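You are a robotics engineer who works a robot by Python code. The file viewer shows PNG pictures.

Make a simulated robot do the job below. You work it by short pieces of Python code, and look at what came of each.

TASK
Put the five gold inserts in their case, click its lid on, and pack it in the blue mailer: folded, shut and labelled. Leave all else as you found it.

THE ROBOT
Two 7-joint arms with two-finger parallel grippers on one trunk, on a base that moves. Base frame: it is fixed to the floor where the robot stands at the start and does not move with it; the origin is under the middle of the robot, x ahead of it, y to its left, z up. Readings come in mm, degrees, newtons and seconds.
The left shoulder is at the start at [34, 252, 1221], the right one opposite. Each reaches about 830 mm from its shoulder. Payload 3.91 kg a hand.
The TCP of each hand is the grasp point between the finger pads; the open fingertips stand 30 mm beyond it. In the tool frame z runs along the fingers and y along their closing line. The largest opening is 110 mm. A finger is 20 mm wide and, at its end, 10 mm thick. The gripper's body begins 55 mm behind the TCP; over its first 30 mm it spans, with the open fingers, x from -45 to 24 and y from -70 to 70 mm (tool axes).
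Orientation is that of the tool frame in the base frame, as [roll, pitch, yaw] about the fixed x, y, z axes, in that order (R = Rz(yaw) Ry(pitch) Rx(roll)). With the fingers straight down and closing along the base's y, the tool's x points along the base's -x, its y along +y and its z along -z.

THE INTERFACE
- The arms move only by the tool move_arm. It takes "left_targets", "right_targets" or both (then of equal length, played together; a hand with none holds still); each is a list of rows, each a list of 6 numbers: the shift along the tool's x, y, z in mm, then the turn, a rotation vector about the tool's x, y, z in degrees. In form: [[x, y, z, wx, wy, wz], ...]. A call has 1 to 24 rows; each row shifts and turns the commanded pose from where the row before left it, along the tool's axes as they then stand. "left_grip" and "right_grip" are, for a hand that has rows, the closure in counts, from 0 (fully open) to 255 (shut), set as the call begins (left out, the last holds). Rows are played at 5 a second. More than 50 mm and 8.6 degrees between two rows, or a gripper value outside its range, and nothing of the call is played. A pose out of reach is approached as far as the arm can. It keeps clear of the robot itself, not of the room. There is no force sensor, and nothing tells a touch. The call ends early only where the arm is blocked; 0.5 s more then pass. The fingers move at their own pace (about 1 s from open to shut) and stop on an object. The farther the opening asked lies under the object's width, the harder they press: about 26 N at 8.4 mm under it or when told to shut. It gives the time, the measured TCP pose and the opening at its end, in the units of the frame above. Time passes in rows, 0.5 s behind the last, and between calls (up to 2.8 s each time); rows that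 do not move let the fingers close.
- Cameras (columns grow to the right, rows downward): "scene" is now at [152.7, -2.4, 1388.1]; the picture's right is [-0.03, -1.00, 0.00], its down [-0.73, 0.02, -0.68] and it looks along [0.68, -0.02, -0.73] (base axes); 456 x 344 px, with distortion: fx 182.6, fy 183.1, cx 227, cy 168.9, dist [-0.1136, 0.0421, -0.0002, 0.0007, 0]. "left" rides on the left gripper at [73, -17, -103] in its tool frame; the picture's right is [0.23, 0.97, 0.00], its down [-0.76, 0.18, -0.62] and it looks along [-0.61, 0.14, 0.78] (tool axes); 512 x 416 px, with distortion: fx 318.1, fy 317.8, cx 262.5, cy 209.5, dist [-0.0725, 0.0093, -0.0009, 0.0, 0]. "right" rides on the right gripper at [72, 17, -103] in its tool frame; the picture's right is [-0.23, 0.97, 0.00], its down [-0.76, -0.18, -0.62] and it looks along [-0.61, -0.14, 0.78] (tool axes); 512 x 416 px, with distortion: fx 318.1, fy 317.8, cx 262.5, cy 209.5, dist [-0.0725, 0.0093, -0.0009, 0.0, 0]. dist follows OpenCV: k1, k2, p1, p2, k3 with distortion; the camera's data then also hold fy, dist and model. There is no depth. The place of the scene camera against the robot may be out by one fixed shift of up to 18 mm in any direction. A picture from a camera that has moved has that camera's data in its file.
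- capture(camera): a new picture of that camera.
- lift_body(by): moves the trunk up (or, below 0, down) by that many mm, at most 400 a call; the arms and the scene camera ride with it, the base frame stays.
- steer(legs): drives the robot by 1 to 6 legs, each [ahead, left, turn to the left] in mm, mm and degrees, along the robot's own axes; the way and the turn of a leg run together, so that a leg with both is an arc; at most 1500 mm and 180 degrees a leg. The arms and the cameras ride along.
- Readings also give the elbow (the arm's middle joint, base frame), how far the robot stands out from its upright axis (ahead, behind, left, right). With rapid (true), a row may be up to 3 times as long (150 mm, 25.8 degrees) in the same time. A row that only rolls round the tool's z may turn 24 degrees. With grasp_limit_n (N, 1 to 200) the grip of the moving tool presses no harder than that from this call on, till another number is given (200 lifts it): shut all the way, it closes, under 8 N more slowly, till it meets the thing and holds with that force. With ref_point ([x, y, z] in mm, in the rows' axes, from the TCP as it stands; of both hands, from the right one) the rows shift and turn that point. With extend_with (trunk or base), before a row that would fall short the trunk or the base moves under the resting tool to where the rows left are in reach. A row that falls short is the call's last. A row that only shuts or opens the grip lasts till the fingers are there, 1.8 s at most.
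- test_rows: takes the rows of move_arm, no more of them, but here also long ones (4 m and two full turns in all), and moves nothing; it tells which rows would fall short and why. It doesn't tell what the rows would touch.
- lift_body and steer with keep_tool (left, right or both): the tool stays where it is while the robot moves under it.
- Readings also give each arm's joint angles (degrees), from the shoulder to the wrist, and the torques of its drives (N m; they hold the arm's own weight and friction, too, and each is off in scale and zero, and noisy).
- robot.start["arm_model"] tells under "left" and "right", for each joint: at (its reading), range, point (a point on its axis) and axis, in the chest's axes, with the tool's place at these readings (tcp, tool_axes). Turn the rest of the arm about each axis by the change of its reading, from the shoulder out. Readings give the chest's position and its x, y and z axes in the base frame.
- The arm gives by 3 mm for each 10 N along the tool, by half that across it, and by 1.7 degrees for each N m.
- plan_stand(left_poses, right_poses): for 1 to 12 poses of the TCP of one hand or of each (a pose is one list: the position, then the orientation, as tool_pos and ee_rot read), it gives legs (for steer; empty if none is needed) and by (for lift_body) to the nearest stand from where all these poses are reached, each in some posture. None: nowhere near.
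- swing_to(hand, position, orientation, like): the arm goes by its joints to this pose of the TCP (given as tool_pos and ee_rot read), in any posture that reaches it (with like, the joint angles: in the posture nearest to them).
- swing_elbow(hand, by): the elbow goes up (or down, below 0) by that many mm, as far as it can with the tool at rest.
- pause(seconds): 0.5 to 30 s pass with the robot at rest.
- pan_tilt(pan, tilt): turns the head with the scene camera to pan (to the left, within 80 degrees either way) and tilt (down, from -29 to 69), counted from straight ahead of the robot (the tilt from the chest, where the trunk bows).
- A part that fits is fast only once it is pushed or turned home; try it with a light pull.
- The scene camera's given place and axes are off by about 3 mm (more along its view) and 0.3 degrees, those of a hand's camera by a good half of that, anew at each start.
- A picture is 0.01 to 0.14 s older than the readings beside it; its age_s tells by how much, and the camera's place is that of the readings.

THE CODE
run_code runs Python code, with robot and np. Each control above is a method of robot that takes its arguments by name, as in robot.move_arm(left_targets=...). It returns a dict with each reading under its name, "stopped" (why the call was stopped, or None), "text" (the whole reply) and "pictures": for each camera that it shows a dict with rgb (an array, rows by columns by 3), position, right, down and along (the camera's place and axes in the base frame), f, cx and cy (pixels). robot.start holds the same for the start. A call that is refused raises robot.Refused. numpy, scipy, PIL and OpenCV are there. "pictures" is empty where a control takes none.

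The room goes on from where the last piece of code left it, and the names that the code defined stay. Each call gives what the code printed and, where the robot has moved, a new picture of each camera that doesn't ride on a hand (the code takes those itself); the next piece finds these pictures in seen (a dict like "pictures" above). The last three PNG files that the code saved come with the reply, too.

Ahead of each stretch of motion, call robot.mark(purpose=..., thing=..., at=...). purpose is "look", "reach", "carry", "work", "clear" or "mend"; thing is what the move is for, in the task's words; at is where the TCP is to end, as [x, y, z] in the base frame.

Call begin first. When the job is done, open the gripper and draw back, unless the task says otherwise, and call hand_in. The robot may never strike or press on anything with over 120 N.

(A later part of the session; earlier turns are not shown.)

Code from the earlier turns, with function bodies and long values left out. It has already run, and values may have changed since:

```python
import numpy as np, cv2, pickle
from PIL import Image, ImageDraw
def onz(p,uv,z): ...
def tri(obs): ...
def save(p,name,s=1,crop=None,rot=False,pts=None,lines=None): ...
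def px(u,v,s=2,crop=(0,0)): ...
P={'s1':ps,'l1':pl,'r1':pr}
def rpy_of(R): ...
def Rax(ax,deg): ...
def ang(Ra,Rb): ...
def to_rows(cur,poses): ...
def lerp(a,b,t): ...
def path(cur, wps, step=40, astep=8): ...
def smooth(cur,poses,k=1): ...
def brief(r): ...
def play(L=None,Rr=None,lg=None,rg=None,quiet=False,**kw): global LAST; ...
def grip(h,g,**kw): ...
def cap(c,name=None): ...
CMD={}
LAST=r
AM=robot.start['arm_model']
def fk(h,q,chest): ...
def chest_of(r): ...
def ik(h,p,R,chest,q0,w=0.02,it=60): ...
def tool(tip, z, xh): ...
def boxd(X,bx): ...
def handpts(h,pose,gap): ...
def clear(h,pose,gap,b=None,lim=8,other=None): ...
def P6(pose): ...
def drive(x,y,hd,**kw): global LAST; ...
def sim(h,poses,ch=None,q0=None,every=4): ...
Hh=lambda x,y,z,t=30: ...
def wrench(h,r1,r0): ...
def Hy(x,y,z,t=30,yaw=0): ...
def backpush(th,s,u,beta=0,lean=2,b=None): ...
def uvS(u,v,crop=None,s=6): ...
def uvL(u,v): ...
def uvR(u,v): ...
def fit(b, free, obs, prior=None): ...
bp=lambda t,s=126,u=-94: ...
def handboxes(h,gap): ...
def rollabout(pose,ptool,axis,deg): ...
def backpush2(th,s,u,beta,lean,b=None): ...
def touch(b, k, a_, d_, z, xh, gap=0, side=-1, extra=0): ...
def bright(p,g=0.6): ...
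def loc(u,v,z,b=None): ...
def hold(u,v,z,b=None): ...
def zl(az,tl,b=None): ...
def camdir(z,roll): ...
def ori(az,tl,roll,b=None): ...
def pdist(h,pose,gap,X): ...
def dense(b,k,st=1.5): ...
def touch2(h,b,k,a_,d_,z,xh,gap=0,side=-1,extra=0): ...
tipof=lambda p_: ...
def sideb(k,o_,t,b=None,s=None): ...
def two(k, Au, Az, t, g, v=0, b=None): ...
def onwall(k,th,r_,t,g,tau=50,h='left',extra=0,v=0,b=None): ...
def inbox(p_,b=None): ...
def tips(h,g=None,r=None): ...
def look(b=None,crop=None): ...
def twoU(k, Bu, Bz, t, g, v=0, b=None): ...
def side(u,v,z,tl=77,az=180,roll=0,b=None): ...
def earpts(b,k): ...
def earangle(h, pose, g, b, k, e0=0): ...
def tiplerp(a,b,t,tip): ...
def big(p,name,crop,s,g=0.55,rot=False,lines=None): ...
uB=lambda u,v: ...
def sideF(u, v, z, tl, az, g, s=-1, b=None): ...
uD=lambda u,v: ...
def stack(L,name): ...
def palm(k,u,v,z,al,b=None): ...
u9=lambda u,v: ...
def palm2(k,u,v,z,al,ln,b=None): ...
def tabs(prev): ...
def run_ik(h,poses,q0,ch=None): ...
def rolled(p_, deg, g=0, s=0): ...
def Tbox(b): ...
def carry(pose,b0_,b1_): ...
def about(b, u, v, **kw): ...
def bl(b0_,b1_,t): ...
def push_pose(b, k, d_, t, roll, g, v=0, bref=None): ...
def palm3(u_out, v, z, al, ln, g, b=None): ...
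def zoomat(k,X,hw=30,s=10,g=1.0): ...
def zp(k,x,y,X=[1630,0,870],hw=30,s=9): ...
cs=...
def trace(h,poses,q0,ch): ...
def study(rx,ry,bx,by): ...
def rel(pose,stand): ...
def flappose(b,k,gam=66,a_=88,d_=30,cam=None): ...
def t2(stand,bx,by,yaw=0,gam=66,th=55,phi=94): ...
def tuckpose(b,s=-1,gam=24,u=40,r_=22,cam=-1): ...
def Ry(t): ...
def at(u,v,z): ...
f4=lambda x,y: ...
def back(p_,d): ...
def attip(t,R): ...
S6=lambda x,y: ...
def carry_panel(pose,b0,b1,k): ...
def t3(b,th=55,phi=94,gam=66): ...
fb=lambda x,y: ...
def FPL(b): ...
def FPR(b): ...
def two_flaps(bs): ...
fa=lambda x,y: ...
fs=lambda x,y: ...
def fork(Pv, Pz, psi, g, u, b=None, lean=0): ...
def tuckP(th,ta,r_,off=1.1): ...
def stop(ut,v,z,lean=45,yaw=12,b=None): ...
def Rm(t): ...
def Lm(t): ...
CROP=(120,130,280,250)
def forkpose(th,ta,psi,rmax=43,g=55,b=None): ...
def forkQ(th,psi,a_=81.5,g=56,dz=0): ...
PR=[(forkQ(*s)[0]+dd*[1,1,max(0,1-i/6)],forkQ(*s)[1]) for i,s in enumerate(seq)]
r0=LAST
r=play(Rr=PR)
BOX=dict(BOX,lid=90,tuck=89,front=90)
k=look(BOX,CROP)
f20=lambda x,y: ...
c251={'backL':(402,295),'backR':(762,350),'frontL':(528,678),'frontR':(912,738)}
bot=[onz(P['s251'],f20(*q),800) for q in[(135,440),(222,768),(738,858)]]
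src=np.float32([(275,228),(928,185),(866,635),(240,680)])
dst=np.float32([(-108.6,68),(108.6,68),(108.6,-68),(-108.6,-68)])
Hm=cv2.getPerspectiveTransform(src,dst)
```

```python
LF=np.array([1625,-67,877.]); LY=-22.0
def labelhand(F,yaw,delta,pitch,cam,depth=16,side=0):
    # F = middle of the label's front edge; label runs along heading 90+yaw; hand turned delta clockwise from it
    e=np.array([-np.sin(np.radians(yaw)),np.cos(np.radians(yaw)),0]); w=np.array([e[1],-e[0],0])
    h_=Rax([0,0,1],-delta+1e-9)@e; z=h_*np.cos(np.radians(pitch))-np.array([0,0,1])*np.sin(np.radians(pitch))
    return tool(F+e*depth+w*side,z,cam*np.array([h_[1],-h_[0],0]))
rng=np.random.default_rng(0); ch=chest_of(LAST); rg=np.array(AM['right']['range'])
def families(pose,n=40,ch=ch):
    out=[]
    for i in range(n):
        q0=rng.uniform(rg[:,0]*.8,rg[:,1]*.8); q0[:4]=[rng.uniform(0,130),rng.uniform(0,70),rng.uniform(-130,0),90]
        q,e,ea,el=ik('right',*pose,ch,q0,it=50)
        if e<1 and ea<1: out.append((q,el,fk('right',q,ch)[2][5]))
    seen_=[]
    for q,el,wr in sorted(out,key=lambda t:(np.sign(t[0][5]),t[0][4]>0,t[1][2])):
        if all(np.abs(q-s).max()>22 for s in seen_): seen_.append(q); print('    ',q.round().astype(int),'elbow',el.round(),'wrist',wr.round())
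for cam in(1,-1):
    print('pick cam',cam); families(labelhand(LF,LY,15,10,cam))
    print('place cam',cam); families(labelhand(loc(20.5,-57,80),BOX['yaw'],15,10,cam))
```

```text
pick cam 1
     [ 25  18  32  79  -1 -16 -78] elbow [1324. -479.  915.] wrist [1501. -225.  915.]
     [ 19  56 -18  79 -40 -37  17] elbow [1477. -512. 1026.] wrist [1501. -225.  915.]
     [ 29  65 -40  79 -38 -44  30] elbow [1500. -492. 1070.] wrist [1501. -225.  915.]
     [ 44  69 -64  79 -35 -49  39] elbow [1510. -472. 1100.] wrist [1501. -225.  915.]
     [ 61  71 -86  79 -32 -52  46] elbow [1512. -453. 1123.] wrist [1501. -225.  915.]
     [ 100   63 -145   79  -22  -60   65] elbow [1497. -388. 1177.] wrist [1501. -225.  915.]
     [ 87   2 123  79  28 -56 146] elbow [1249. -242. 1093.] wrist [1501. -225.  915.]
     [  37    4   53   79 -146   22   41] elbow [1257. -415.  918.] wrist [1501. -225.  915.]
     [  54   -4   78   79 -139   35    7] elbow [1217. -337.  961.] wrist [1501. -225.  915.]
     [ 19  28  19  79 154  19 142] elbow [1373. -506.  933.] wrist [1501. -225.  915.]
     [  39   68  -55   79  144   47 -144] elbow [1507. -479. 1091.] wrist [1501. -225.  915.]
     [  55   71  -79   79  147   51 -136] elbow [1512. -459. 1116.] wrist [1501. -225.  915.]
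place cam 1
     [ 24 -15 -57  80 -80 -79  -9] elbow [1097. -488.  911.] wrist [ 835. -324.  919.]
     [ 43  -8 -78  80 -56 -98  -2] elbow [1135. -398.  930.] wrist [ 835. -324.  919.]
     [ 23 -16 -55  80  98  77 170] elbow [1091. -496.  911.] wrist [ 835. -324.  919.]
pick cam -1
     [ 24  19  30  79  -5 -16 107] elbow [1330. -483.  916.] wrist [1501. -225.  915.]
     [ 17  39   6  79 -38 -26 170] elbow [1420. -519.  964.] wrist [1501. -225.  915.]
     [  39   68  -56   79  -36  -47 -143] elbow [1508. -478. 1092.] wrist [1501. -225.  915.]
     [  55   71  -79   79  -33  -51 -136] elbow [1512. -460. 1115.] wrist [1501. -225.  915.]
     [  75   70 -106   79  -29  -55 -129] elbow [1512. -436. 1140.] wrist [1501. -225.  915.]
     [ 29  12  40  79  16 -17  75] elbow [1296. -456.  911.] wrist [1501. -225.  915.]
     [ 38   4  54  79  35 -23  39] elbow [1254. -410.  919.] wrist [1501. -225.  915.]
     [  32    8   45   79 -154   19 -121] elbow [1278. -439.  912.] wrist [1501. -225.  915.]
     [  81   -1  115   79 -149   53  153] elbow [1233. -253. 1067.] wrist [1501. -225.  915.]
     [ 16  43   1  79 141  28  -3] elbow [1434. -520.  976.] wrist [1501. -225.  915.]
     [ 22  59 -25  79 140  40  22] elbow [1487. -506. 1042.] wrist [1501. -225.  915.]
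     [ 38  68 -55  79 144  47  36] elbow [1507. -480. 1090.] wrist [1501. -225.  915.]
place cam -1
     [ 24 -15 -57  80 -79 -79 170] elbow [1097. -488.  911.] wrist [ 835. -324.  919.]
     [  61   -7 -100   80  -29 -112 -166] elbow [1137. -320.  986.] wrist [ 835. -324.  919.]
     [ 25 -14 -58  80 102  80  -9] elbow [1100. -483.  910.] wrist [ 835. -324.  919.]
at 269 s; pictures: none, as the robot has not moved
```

```python
big(P['s236'],'a.png',(325,150,445,245),9,g=0.55)
big(P['s0'],'b.png',(235,40,315,130),11,g=0.55)
big(P['s0b'],'c.png',(70,55,170,145),10,g=0.55)
```

```text
at 269 s; pictures: a.png, b.png, c.png
```

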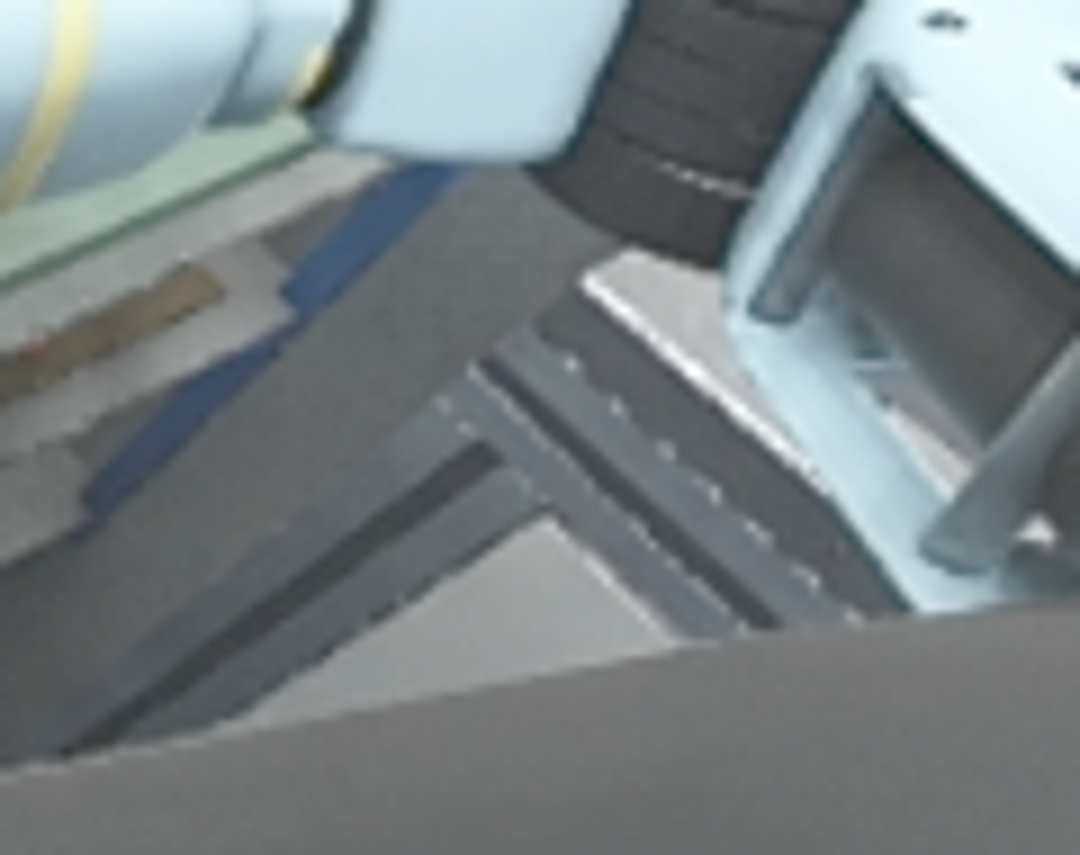

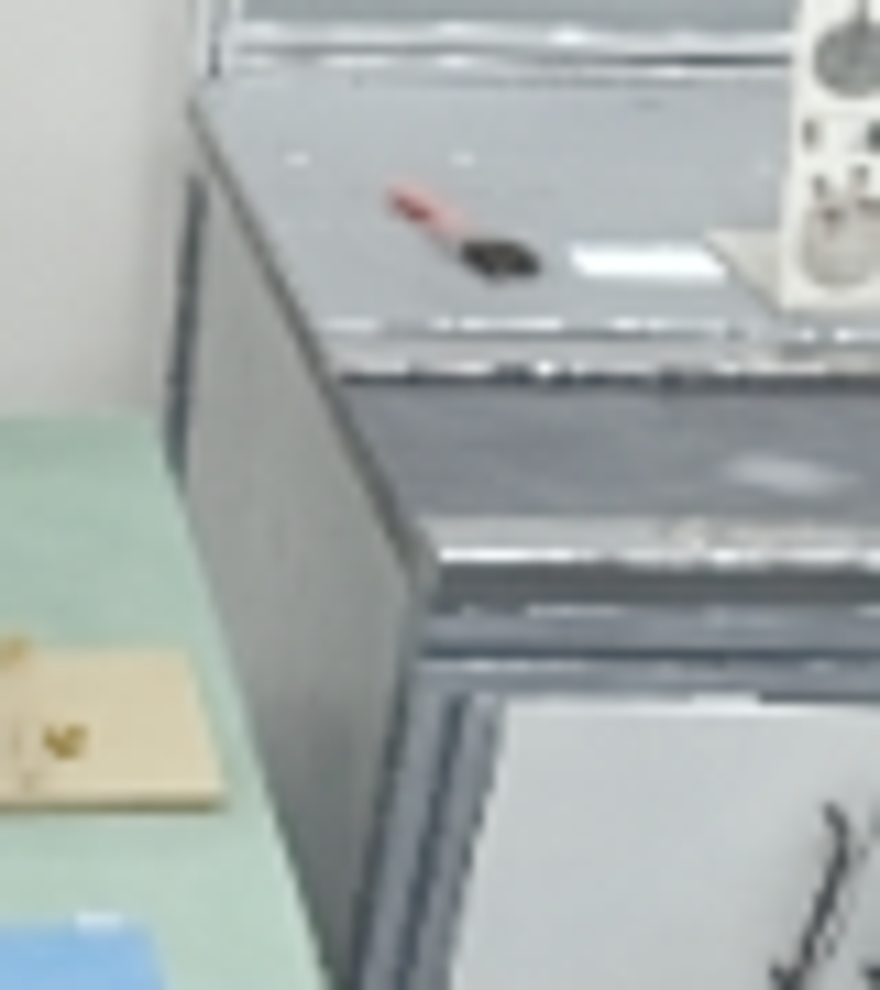

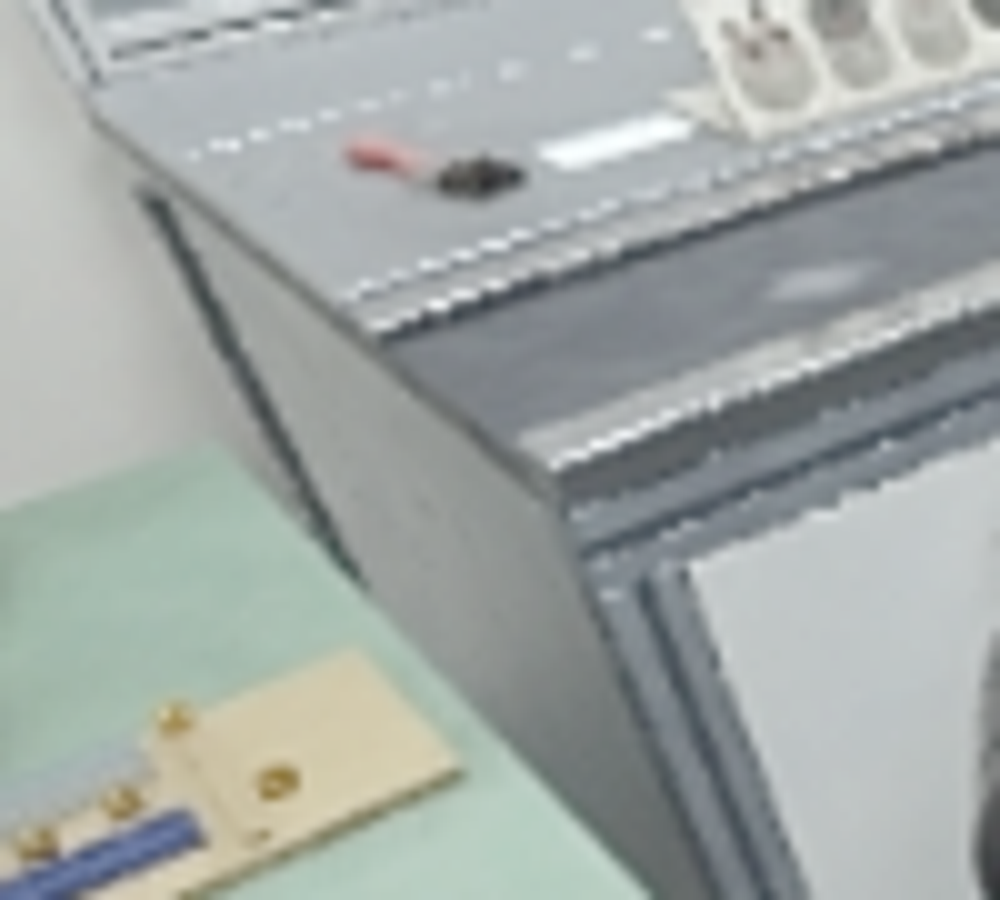

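```python
CAB,e=tri([(P['s236'],px(583,278,9,(325,150))),(P['s0'],px(440,553,11,(235,40))),(P['s0b'],px(552,468,10,(70,55)))]); print(CAB,e)
print(tri([(P['s236'],px(547,512,9,(325,150))),(P['s0'],px(507,700,11,(235,40))),(P['s0b'],px(692,572,10,(70,55)))]))
c=CMD['right']
def trip(delta,pitch,cam=1):
    G=labelhand(LF,LY,delta,pitch,cam); pre=back(G,60)
    w1=(c[0]+[0,0,30],c[1]); w2=(np.array([1200,-110,1000.]),lerp(c,pre,.55)[1]); w3=(pre[0]+[-40,0,45],lerp(c,pre,.95)[1])
    up=(G[0]+[0,0,70],G[1]); D=labelhand(loc(20.5,-57,82),BOX['yaw'],delta,pitch,cam)
    return [w1,w2,w3,pre,G],[up,(D[0]+[0,0,50],D[1]),D]
for delta,pitch in((0,12),(10,12),(20,12)):
    A_,B_=trip(delta,pitch); print('delta',delta,'turn',round(ang(c[1],A_[-1][1])))
    print(robot.test_rows(right_targets=to_rows(c,A_+B_))['text'][:400])
    q,s=trace('right',path(c,A_),LAST['right_joint angles'],ch); print('  ',s); q,s=trace('right',path(A_[-1],B_),q,ch); print('  ',s)
```

```text
[1350.  -368.2  869.6] [2.368922142840544, 1.8605671173533196, 2.275327990218344]
(array([1352.5, -430.3,  769. ]), [4.037365357545131, 0.8165085440970143, 3.563786603428379])
delta 0 turn 166
right hand would fall short: row 3, 4, 5, 6, 7 (row 3: joint 3, 5 at its end (1 is at the shoulder); short by 171.0 mm and 32.0 degrees; another posture of the arm reaches the last pose; with extend_with the robot looks for a place from which the rows are in reach)
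   err 179.6 margin [47 17  2 21  2 11 33] end [  74   78 -105   93 -162   50 -129] elbow [1527. -472. 1160.]
   err 169.5 margin [52  2  2  9  2  7 12] end [ 100  -21 -142   94 -156  104 -123] elbow [1073. -248. 1163.]
delta 10 turn 159
right hand would fall short: row 3, 4, 5, 6, 7 (row 3: joint 3, 5 at its end (1 is at the shoulder); short by 129.0 mm and 23.0 degrees; another posture of the arm reaches the last pose; with extend_with the robot looks for a place from which the rows are in reach)
   err 144.0 margin [47 17  2 25  2 10 35] end [ 106   65 -145   89 -162   60 -116] elbow [1502. -394. 1194.]
   err 127.7 margin [52  2  2 19  2  4 26] end [  95  -21 -137   86 -153  109 -127] elbow [1071. -254. 1139.]
delta 20 turn 151
right hand would fall short: row 3, 4, 5, 6, 7, 8 (row 3: joint 3, 5 at its end (1 is at the shoulder); short by 81.0 mm and 15.0 degrees; another posture of the arm reaches the last pose; with extend_with the robot looks for a place from which the rows are in reach)
   err 92.9 margin [48 17  2 29  2 10 44] end [ 106   58 -145   84 -162   64 -116] elbow [1483. -362. 1194.]
   err 89.0 margin [51  2  2 24  2  2 38] end [  90  -21 -132   77 -151  113 -130] elbow [1069. -262. 1116.]
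at 269 s; pictures: scene
```

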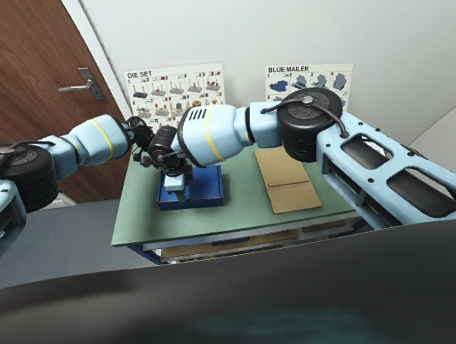

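```python
G=labelhand(LF,LY,0,12,1); PRE=(back(G,65)[0]+[0,0,42],G[1])
c=CMD['right']; UP=(c[0]+[45,-5,70],c[1])
q0,e,ea,el=ik('right',*UP,ch,LAST['right_joint angles']); print(q0.round())
for seed in([45,70,-65,79,-35,-49,39],[70,70,-100,85,-30,-55,50]):
    q1,e,ea,el=ik('right',*PRE,ch,seed); print('goal',q1.round(),round(e,1),el.round())
    for t in np.linspace(0,1,9):
        p_,R_,pts,ax=fk('right',q0*(1-t)+q1*t,ch); H_=np.vstack(list(handpts('right',(p_,R_),40).values()))
        print('   ',p_.round(),'z-dir',R_[:,2].round(2),'lowest',H_[:,2].min().round(),'max y',H_[:,1].max().round(),'elbow',pts[3].round())
```

```text
[ 105.    3. -100.   81.  -90.   80.   -8.]
goal [ 34.  89. -63.  98. -47. -43.  55.] 0.0 [1540. -529. 1196.]
    [ 909. -122.  963.] z-dir [-0. -0. -1.] lowest 933.0 max y -48.0 elbow [1199. -215. 1208.]
    [ 919. -116.  931.] z-dir [-0.3 -0.1 -0.9] lowest 893.0 max y -24.0 elbow [1261. -224. 1160.]
    [949. -96. 910.] z-dir [-0.6 -0.1 -0.8] lowest 867.0 max y 12.0 elbow [1321. -252. 1117.]
    [1008.  -67.  891.] z-dir [-0.8  0.1 -0.6] lowest 847.0 max y 24.0 elbow [1378. -294. 1087.]
    [1100.  -43.  871.] z-dir [-0.8  0.4 -0.5] lowest 829.0 max y 8.0 elbow [1429. -346. 1073.]
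    [1220.  -35.  856.] z-dir [-0.6  0.7 -0.4] lowest 814.0 max y 1.0 elbow [1472. -402. 1078.]
    [1354.  -51.  856.] z-dir [-0.3  0.9 -0.4] lowest 812.0 max y -11.0 elbow [1506. -455. 1102.]
    [1485.  -89.  882.] z-dir [ 0.1  0.9 -0.3] lowest 833.0 max y -50.0 elbow [1529. -499. 1143.]
    [1596. -138.  939.] z-dir [ 0.4  0.9 -0.2] lowest 880.0 max y -102.0 elbow [1540. -529. 1196.]
goal [ 51.  90. -80.  98. -47. -43.  55.] 0.0 [1540. -528. 1197.]
    [ 909. -122.  963.] z-dir [-0. -0. -1.] lowest 933.0 max y -48.0 elbow [1199. -215. 1208.]
    [ 927. -109.  933.] z-dir [-0.3 -0.1 -0.9] lowest 896.0 max y -21.0 elbow [1261. -222. 1171.]
    [960. -88. 913.] z-dir [-0.6 -0.  -0.8] lowest 871.0 max y 16.0 elbow [1322. -246. 1138.]
    [1017.  -60.  897.] z-dir [-0.7  0.1 -0.7] lowest 853.0 max y 32.0 elbow [1378. -282. 1114.]
    [1103.  -35.  882.] z-dir [-0.7  0.4 -0.6] lowest 839.0 max y 20.0 elbow [1429. -328. 1101.]
    [1214.  -24.  871.] z-dir [-0.6  0.7 -0.5] lowest 830.0 max y 10.0 elbow [1472. -381. 1103.]
    [1342.  -37.  872.] z-dir [-0.3  0.9 -0.4] lowest 827.0 max y 3.0 elbow [1505. -435. 1120.]
    [1475.  -77.  892.] z-dir [ 0.   0.9 -0.3] lowest 842.0 max y -38.0 elbow [1528. -485. 1152.]
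    [1596. -138.  939.] z-dir [ 0.4  0.9 -0.2] lowest 880.0 max y -102.0 elbow [1540. -528. 1197.]
at 269 s; pictures: none, as the robot has not moved
```

```python
PRE=(back(G,78)[0]+[0,0,100],G[1]); UP=(c[0]+[70,-15,112],c[1])
q0,e,ea,el=ik('right',*UP,ch,LAST['right_joint angles'])
q1,e,ea,el=ik('right',*PRE,ch,[70,70,-100,85,-30,-55,50]); print('goal',q1.round(),round(e,1),el.round(),P6(PRE))
for t in np.linspace(0,1,9):
    p_,R_,pts,ax=fk('right',q0*(1-t)+q1*t,ch); H_=np.vstack(list(handpts('right',(p_,R_),40).values()))
    print('   ',p_.round(),'lowest',H_[:,2].min().round(),'max y',H_[:,1].max().round(),'elbow',pts[3].round(),clear('right',(p_,R_),55,BOX,30,other=('left',CMD['left'],20)))
PR=smooth(c,path(c,[(c[0]+[0,0,20],c[1],20),UP],45),1)
robot.mark(purpose='clear',thing="mailer's lid (lift off it)",at=[float(x) for x in UP[0]])
r=play(Rr=PR)
k=look(BOX,CROP); big(P['s'+k],'a.png',(145,155,235,215),13,g=0.55); save(P['r'+k],'c.png',2,rot=True); save(P['l'+k],'b.png',2)
```

```text
goal [ 58.  98. -81. 107. -40. -40.  48.] 0.0 [1541. -559. 1236.] [1591.4202871149296, -150.1127059082536, 999.4544626083181, -101.99999999999997, 0.0, -21.999999999000014]
    [ 934. -132. 1005.] lowest 975.0 max y -58.0 elbow [1228. -216. 1242.] []
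    [ 950. -121.  981.] lowest 944.0 max y -33.0 elbow [1292. -226. 1205.] []
    [ 981. -101.  968.] lowest 926.0 max y 4.0 elbow [1353. -252. 1172.] []
    [1034.  -73.  959.] lowest 916.0 max y 20.0 elbow [1409. -292. 1148.] []
    [1115.  -47.  950.] lowest 908.0 max y 11.0 elbow [1457. -343. 1136.] []
    [1222.  -34.  943.] lowest 897.0 max y -2.0 elbow [1495. -400. 1139.] []
    [1346.  -46.  942.] lowest 894.0 max y -7.0 elbow [1523. -458. 1157.] []
    [1474.  -86.  959.] lowest 907.0 max y -48.0 elbow [1538. -513. 1190.] []
    [1591. -150.  999.] lowest 940.0 max y -113.0 elbow [1541. -559. 1236.] []
t=270.6 stop=None
 l [837.9  14.8 864.2] [179.9  35.1 168.6] gap 20.2  err [-1.  -0.3 -1.4] 0.2deg q=[  96   18 -113   45  -38   60   86] tq=[22.6 -1.1  4.3 -1.2  0.4  0.1 -0.1]
 r [ 935.9 -132.6 1002.9] [179.8  -0.2 175.7] gap 54.8  err [ 1.6 -0.8 -2.1] 0.3deg q=[ 117    7 -108   90  -79   74   -7] tq=[17.2  0.9  8.3 -2.5  0.1  0.  -0.1]
pics 287
at 271 s; pictures: scene, a.png, c.png, b.png
```

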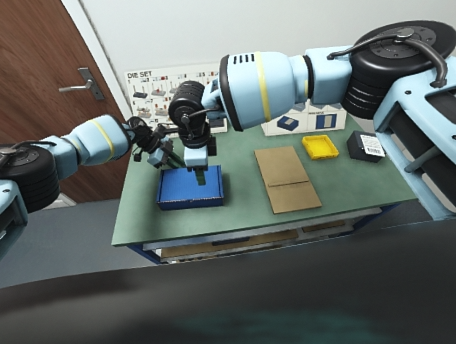

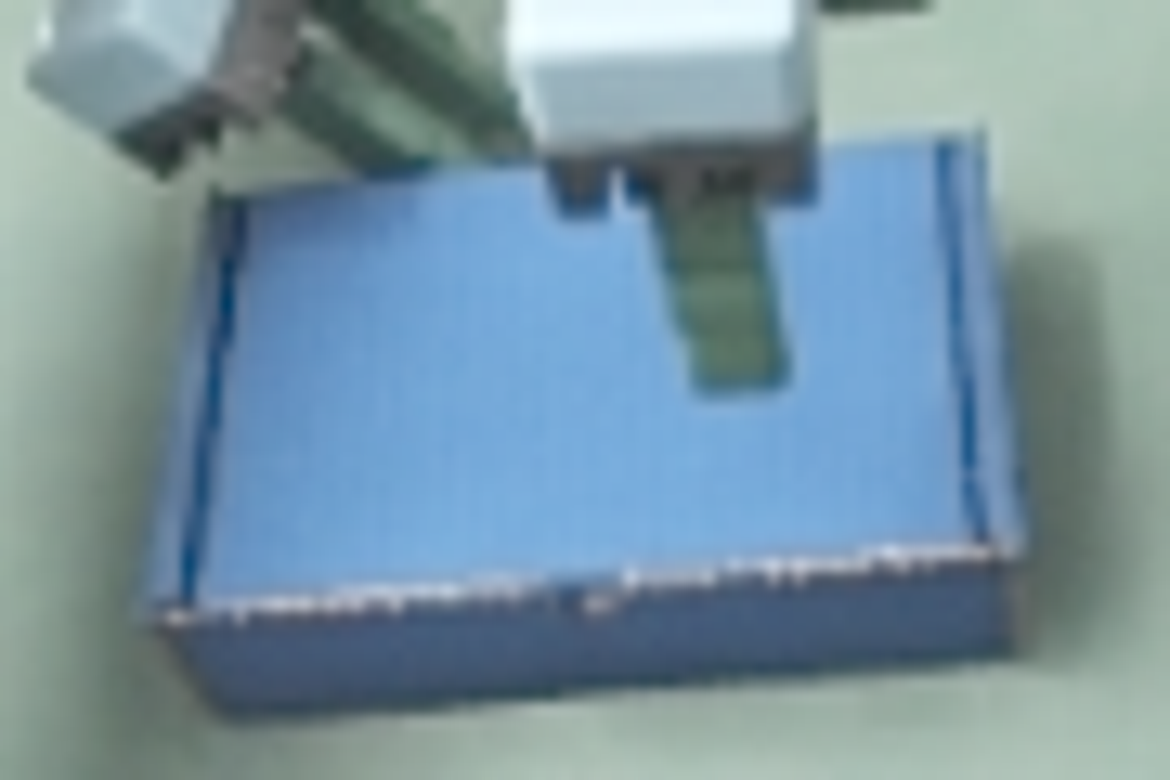

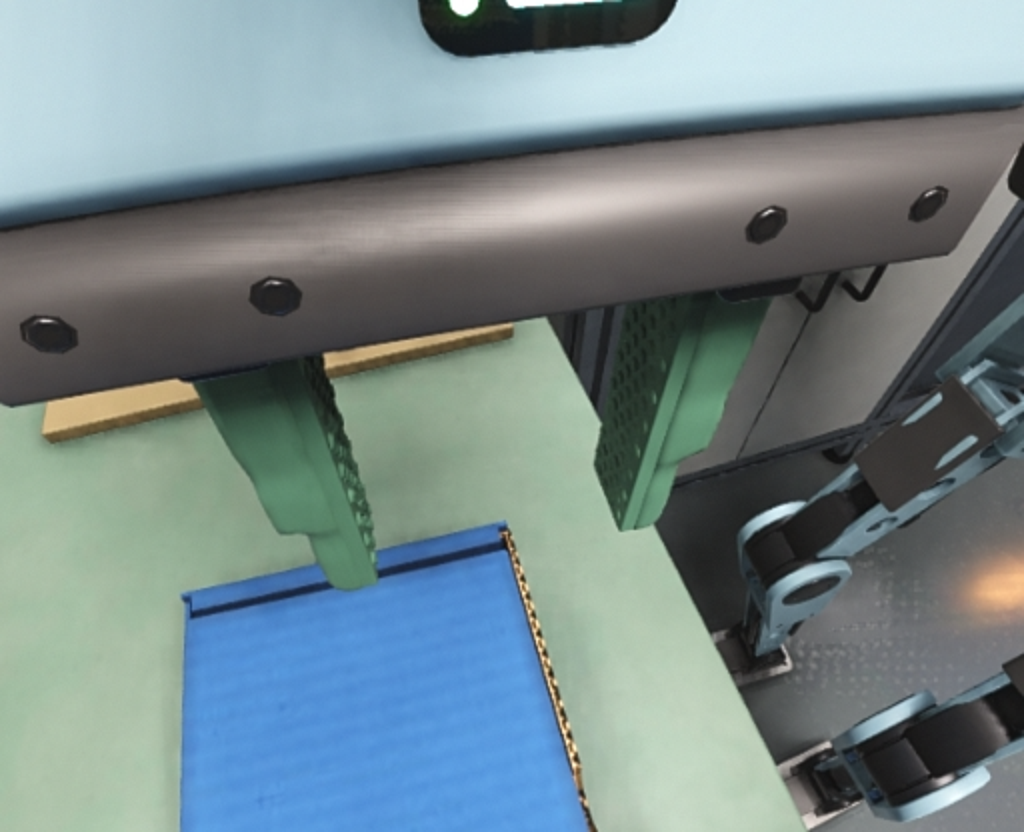

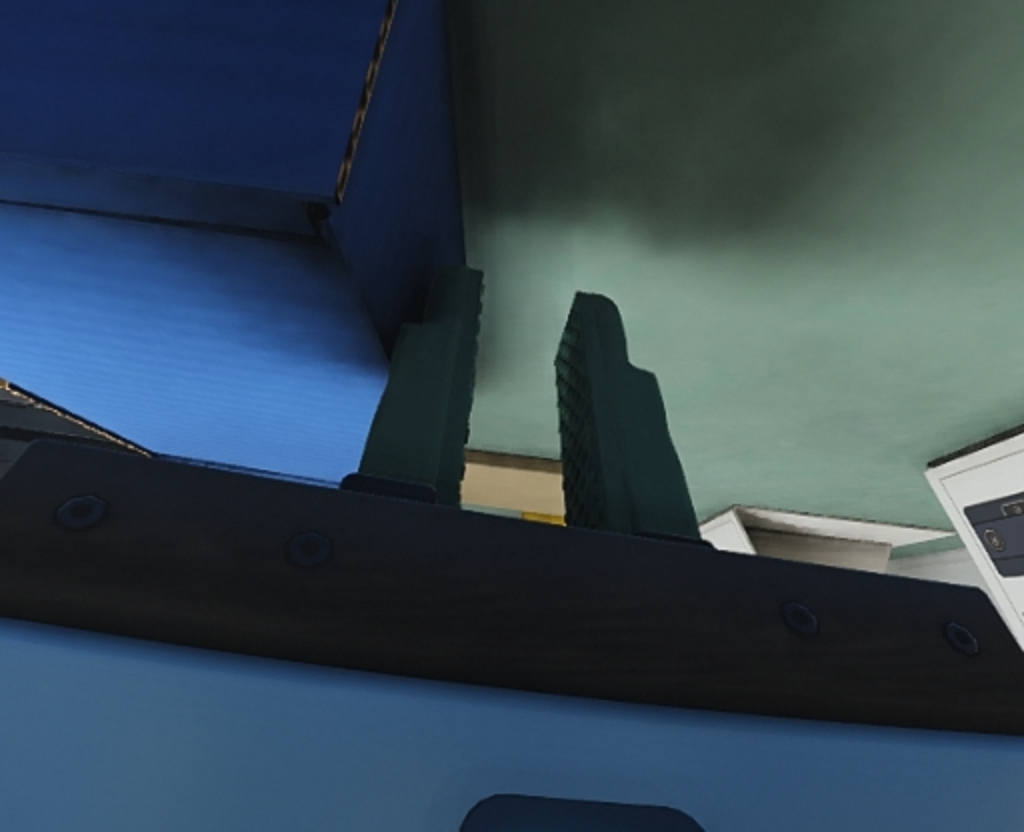

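```python
print(onz(P['s0'],px(918,203,3),870),onz(P['s0'],px(900,187,3),870))
robot.mark(purpose='reach',thing='label on its dispenser',at=[float(x) for x in PRE[0]])
r=robot.swing_to(hand='right',position=[float(x) for x in PRE[0]],orientation=[float(x) for x in rpy_of(PRE[1])],like=[float(x) for x in q1])
LAST=r; CMD['right']=PRE; brief(r); print(r['right_elbow'])
k=look(None,(300,100,440,205)); save(P['r'+k],'c.png',2)
```

```text
[1824.9 -750.4  870. ] [1973.1 -743.7  870. ]
t=274.7 stop=None
 l [837.3  15.4 864.5] [179.8  35.1 168.7] gap 20.3  err [-1.6  0.3 -1.1] 0.2deg q=[  96   18 -113   45  -38   60   87] tq=[21.5 -1.3  4.5 -0.7  0.5  0.1 -0.1]
 r [1591.1 -150.2  999.2] [-101.8    0.2  -22.1] gap 54.8  err [-0.3 -0.1 -0.3] 0.3deg q=[ 57  98 -81 108 -40 -41  49] tq=[ 5.  13.1  7.5 -0.9 -0.4 -0.8 -0.1]
[1541.0, -559.0, 1237.0]
pics 290
at 275 s; pictures: scene, a.png, b.png, c.png
```

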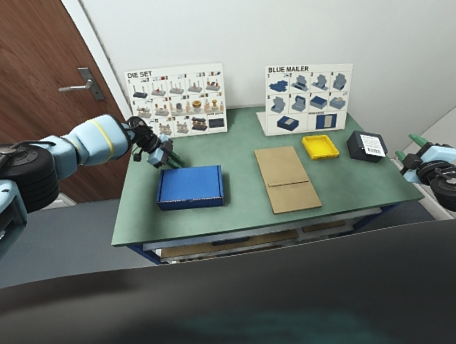

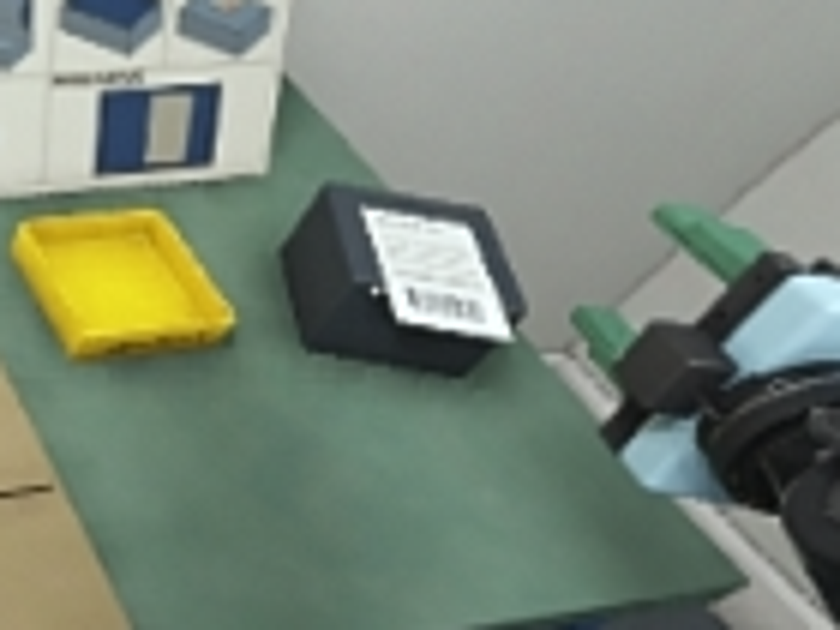

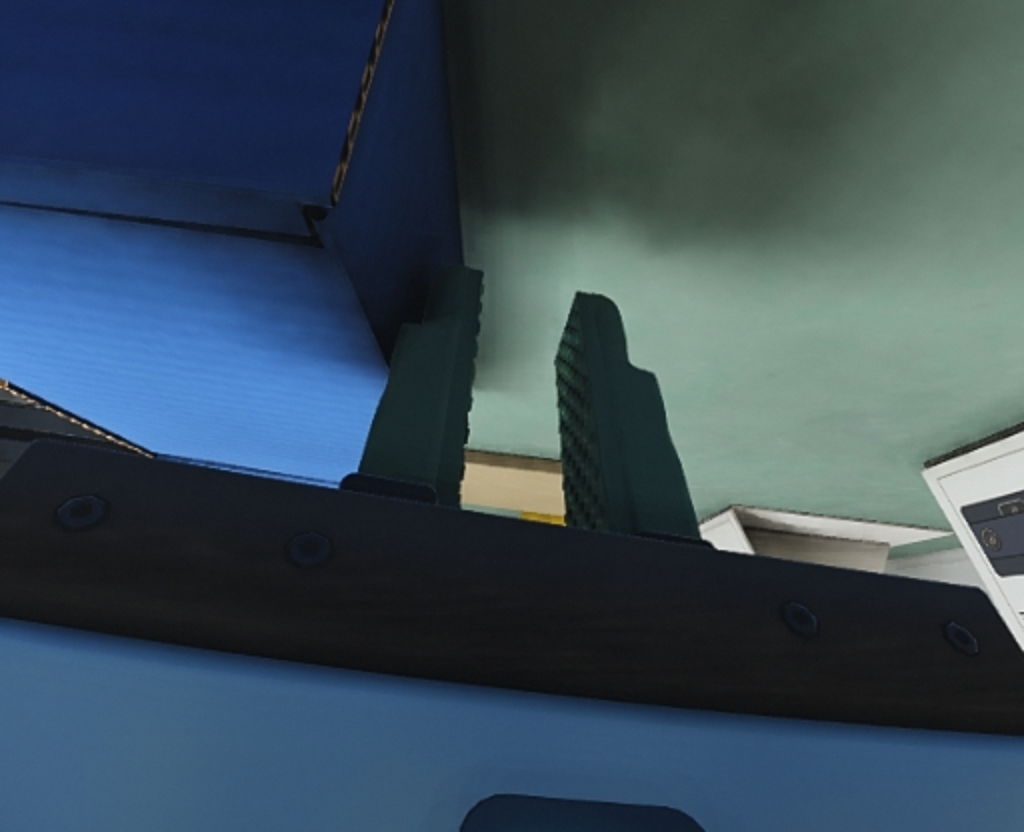

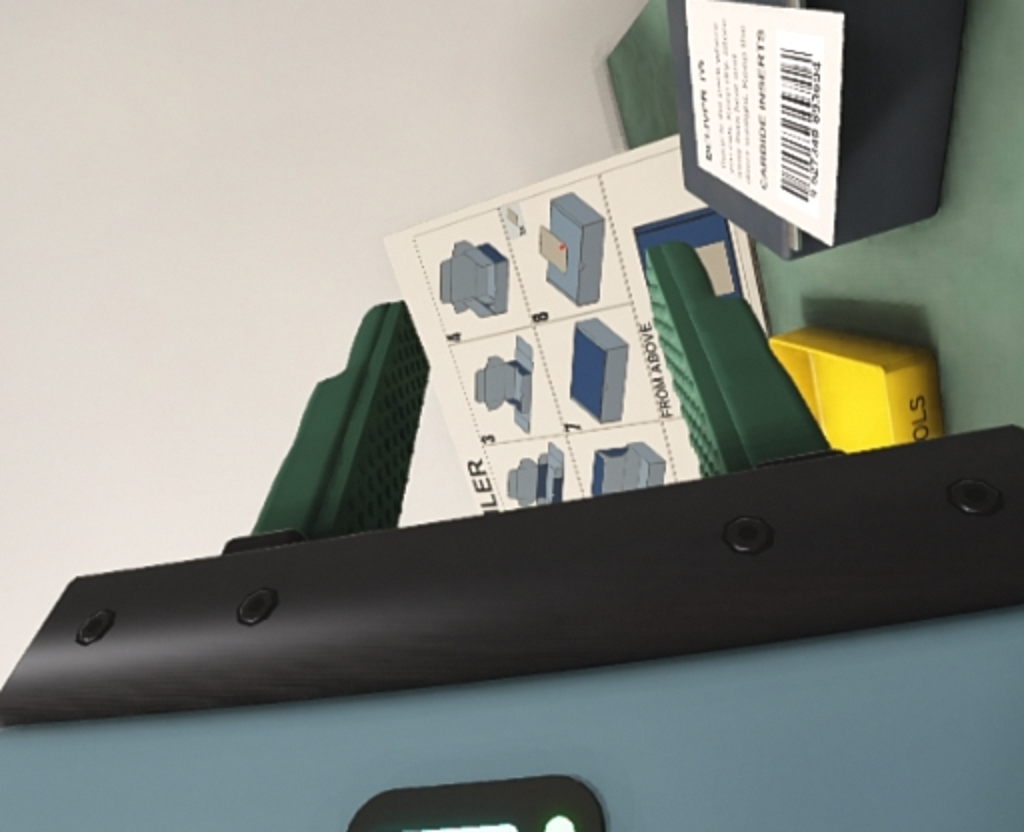

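```python
pr=P['r290']; cr={'frontL':(834,246),'frontR':(845.5,13),'backL':(699,166),'backR':(685,-2)}
LC={}
for n,q in cr.items():
    X,e=tri([(pr,uvL(*q)),(P['s251'],f20(*c251[n]))]); LC[n]=X; print(n,X,np.round(e,1))
for z in(874,877,880,883):
    Q={n:onz(pr,uvL(*q),z) for n,q in cr.items()}; w=Q['frontR']-Q['frontL']; l=Q['backL']-Q['frontL']
    print(z,((Q['frontL']+Q['frontR'])/2).round(1),'w %.1f yaw %.1f  l %.1f yaw %.1f'%(np.linalg.norm(w),np.degrees(np.arctan2(w[1],w[0])),np.linalg.norm(l),np.degrees(np.arctan2(l[1],l[0]))-90),'edge',(onz(pr,uvL(792,258),z)-Q['frontL'])@l/np.linalg.norm(l),(onz(pr,uvL(802,245),z)-Q['frontL'])@l/np.linalg.norm(l),'foot',onz(pr,uvL(938,213),800).round(),onz(pr,uvL(792,258),z).round())
im=Image.fromarray(pr['rgb']).crop((200,0,490,190)).resize((290*5,190*5),Image.BICUBIC).rotate(-90,expand=True); im.save('a.png')
```

```text
frontL [1587.5  -55.1  877.3] [0.7 0.7]
frontR [1656.2  -83.6  878.5] [1.9 1.9]
backL [1630.6   53.7  877.6] [1.7 1.7]
backR [1700.3   23.8  879.2] [2.9 2.9]
874 [1621.4  -65.5  874. ] w 75.7 yaw -22.8  l 117.8 yaw -21.7 edge 28.607186863237885 21.23822289123998 foot [1581.  -11.  800.] [1582.  -18.  874.]
877 [1621.4  -70.3  877. ] w 74.0 yaw -22.8  l 115.1 yaw -21.7 edge 27.946512801731284 20.747732755183684 foot [1581.  -11.  800.] [1583.  -24.  877.]
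880 [1621.4  -75.1  880. ] w 72.2 yaw -22.8  l 112.4 yaw -21.7 edge 27.285838740224662 20.257242619127275 foot [1581.  -11.  800.] [1584.  -30.  880.]
883 [1621.3  -79.9  883. ] w 70.5 yaw -22.8  l 109.7 yaw -21.7 edge 26.625164678717972 19.76675248307088 foot [1581.  -11.  800.] [1585.  -36.  883.]
at 275 s; pictures: a.png
```

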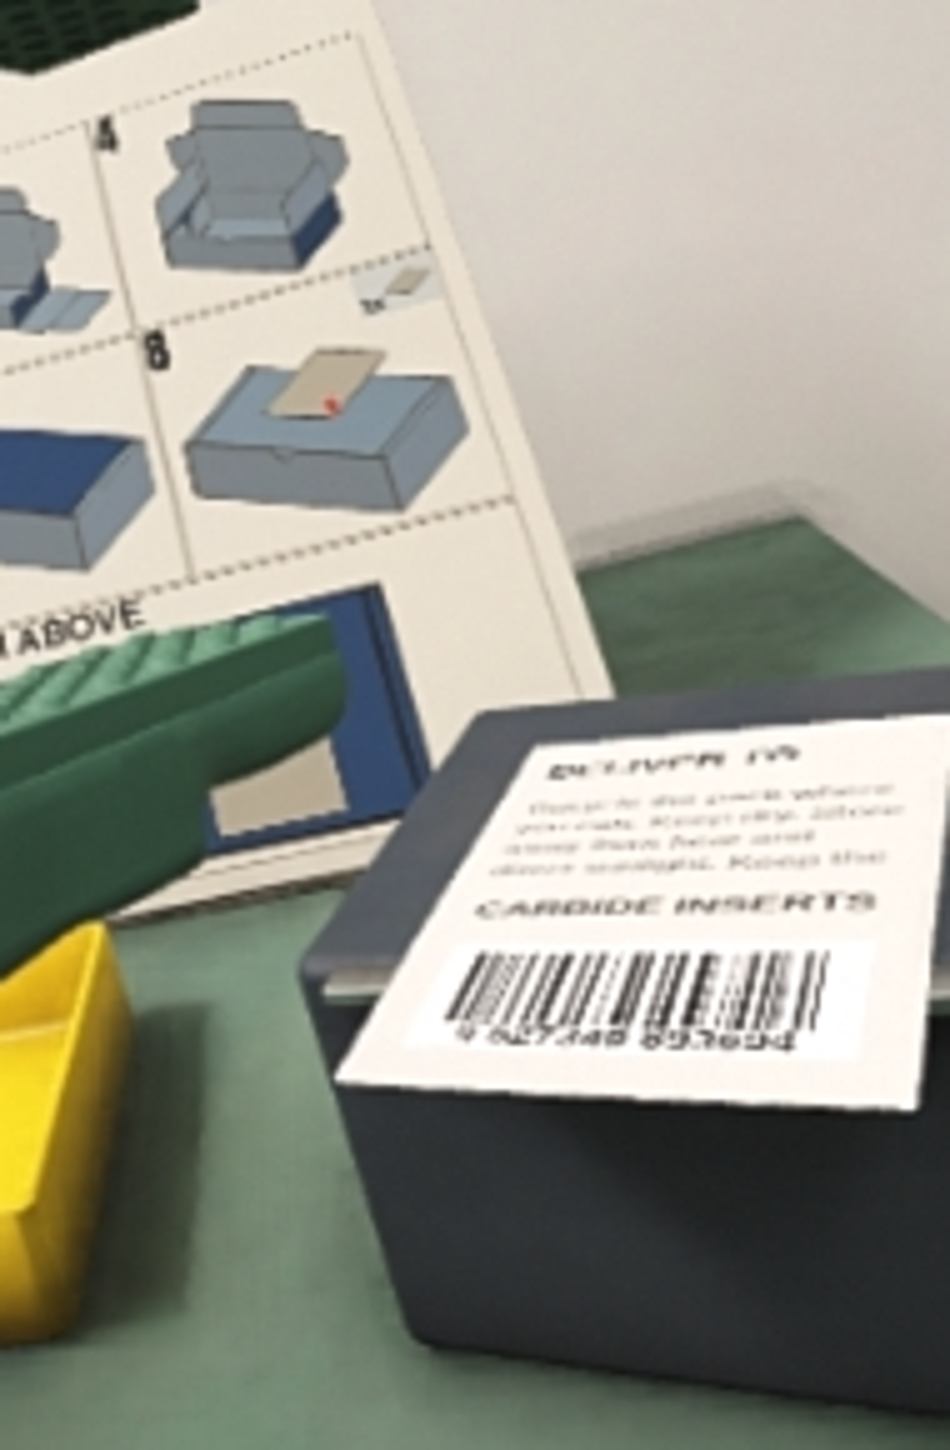

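```python
LF=np.array([1621.4,-67.5,875.]); LY=-22.2
G=labelhand(LF,LY,0,8,1,15); N=back(G,28); c=CMD['right']
PR=smooth(c,path(c,[(back(G,50)[0]+[0,0,18],G[1],32),N+(14,)]),1)
D=labelhand(loc(20.5,-57.5,80),BOX['yaw'],0,8,1,15)
print(robot.test_rows(right_targets=to_rows(c,PR+[G,(G[0]+[-10,-20,70],G[1]),(D[0]+[0,0,50],D[1]),D]))['text'])
robot.mark(purpose='reach',thing='label on its dispenser',at=[float(x) for x in N[0]])
r=play(Rr=PR,rg=26); print(r['right_elbow'])
k=look(None,(300,100,440,205)); 
e_=np.array([-np.sin(np.radians(LY)),np.cos(np.radians(LY)),0]); w_=np.array([e_[1],-e_[0],0])
def lablines(F,e,w): q=[F-37.5*w,F+37.5*w,F+37.5*w+116*e,F-37.5*w+116*e]; return [(q[i],q[(i+1)%4]) for i in range(4)]
save(P['r'+k],'c.png',2,lines=lablines(LF,e_,w_))
```

```text
every row is in reach
t=276.8 stop=None
 l [837.2  15.4 864.7] [179.8  35.1 168.6] gap 20.3  err [-1.7  0.3 -0.9] 0.2deg q=[  96   18 -113   45  -38   60   87] tq=[21.3 -2.2  5.1 -0.7  0.4  0.1 -0.1]
 r [1605.8 -107.   882.1] [-98.    0.1 -22.2] gap 25.3  err [ 0.4 -0.2 -1. ] 0.1deg q=[ 52  77 -84  81 -56 -46  64] tq=[ 8.2 14.1  6.8 -1.4 -0.3 -0.8 -0. ]
[1527.2, -485.6, 1138.0]
pics 293
at 277 s; pictures: scene, a.png, b.png, c.png
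```

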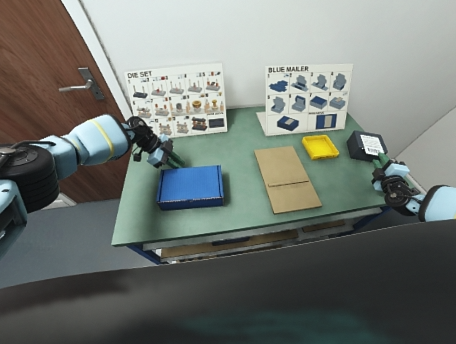

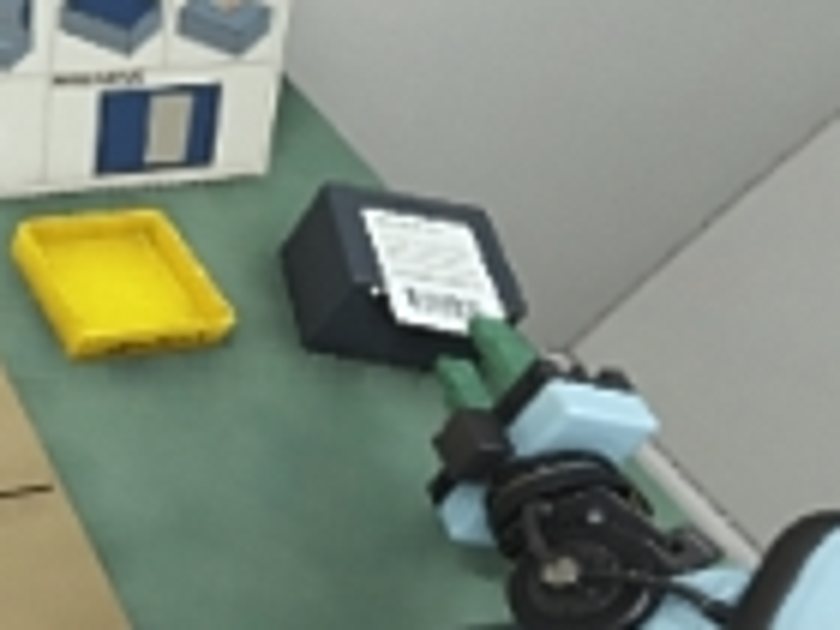

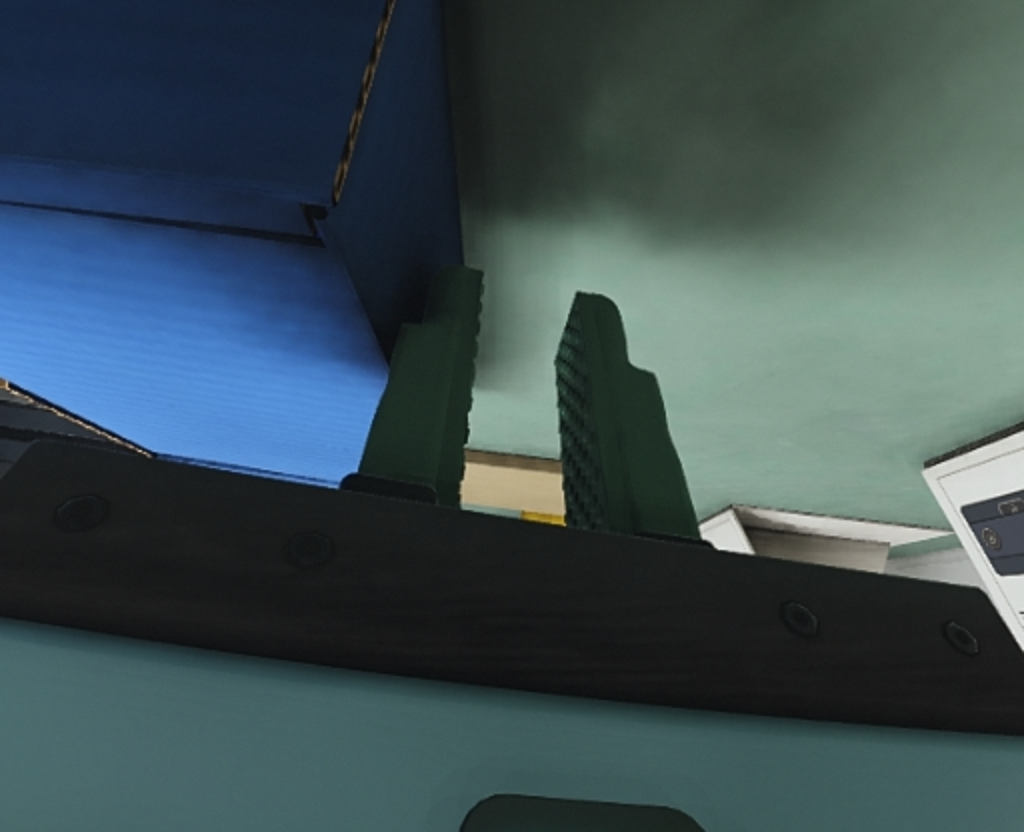

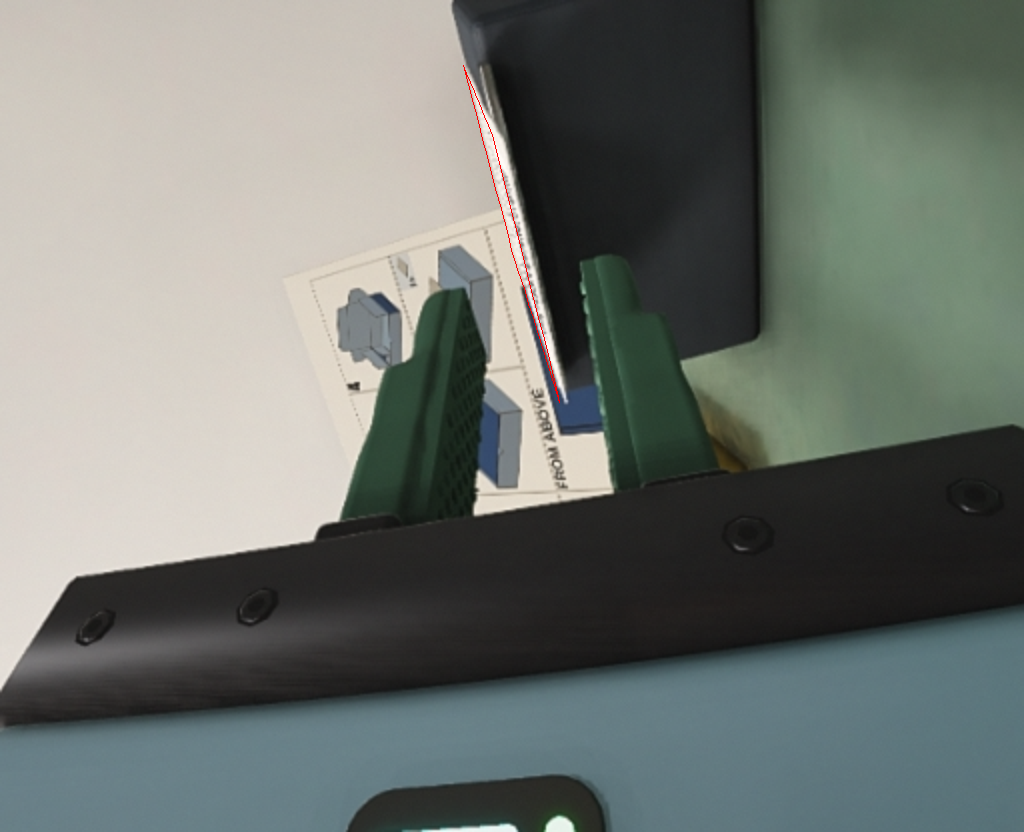

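```python
X,e=tri([(P['r290'],uvL(834,246)),(P['r293'],uvL(567.5,403))]); print(X,e)
Q={n:onz(P['r290'],uvL(*q),X[2]) for n,q in cr.items()}; LF=(Q['frontL']+Q['frontR'])/2; print(LF,np.linalg.norm(Q['frontR']-Q['frontL']),np.linalg.norm(Q['backL']-Q['frontL']))
G=labelhand(LF+[0,0,1.2],LY,0,4,1,16); c=CMD['right']
PR=[lerp(c,G,t) for t in(.4,.75,1)]
print(clear('right',G,26,None,20))
robot.mark(purpose='reach',thing='label (pinch its free end)',at=[float(x) for x in G[0]])
r=play(Rr=PR,quiet=True); pa=cap('right','rLa'); r0=r
r=grip('right',0,grasp_limit_n=20); print(wrench('right',r,r0))
k=look(None,(300,100,440,205)); save(pa,'b.png',2)
```

```text
[1585.6  -49.4  872.9] [0.7280527200706389, 0.7280527200705587]
[1621.4  -63.8  872.9] 76.35743351789812 118.80298069386903
['BENCH:body 8']
t=279.1 stop=None
 l [838.5  14.9 864.7] [179.8  35.1 168.7] gap 20.3  err [-0.4 -0.2 -0.9] 0.2deg q=[  96   18 -113   45  -38   60   86] tq=[21.8 -1.3  5.2 -1.1  0.4  0.1 -0.1]
 r [1617.8  -77.1  878.5] [-93.7   0.  -22.2] gap 0.2  err [ 1.6 -0.4  2.3] 0.3deg q=[ 53  71 -82  70 -62 -46  70] tq=[ 6.3 13.2  4.9 -1.2  0.1  0.1 -0.1]
[-0.8 -1.1  5.3]
pics 297
at 279 s; pictures: scene, a.png, c.png, b.png
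```

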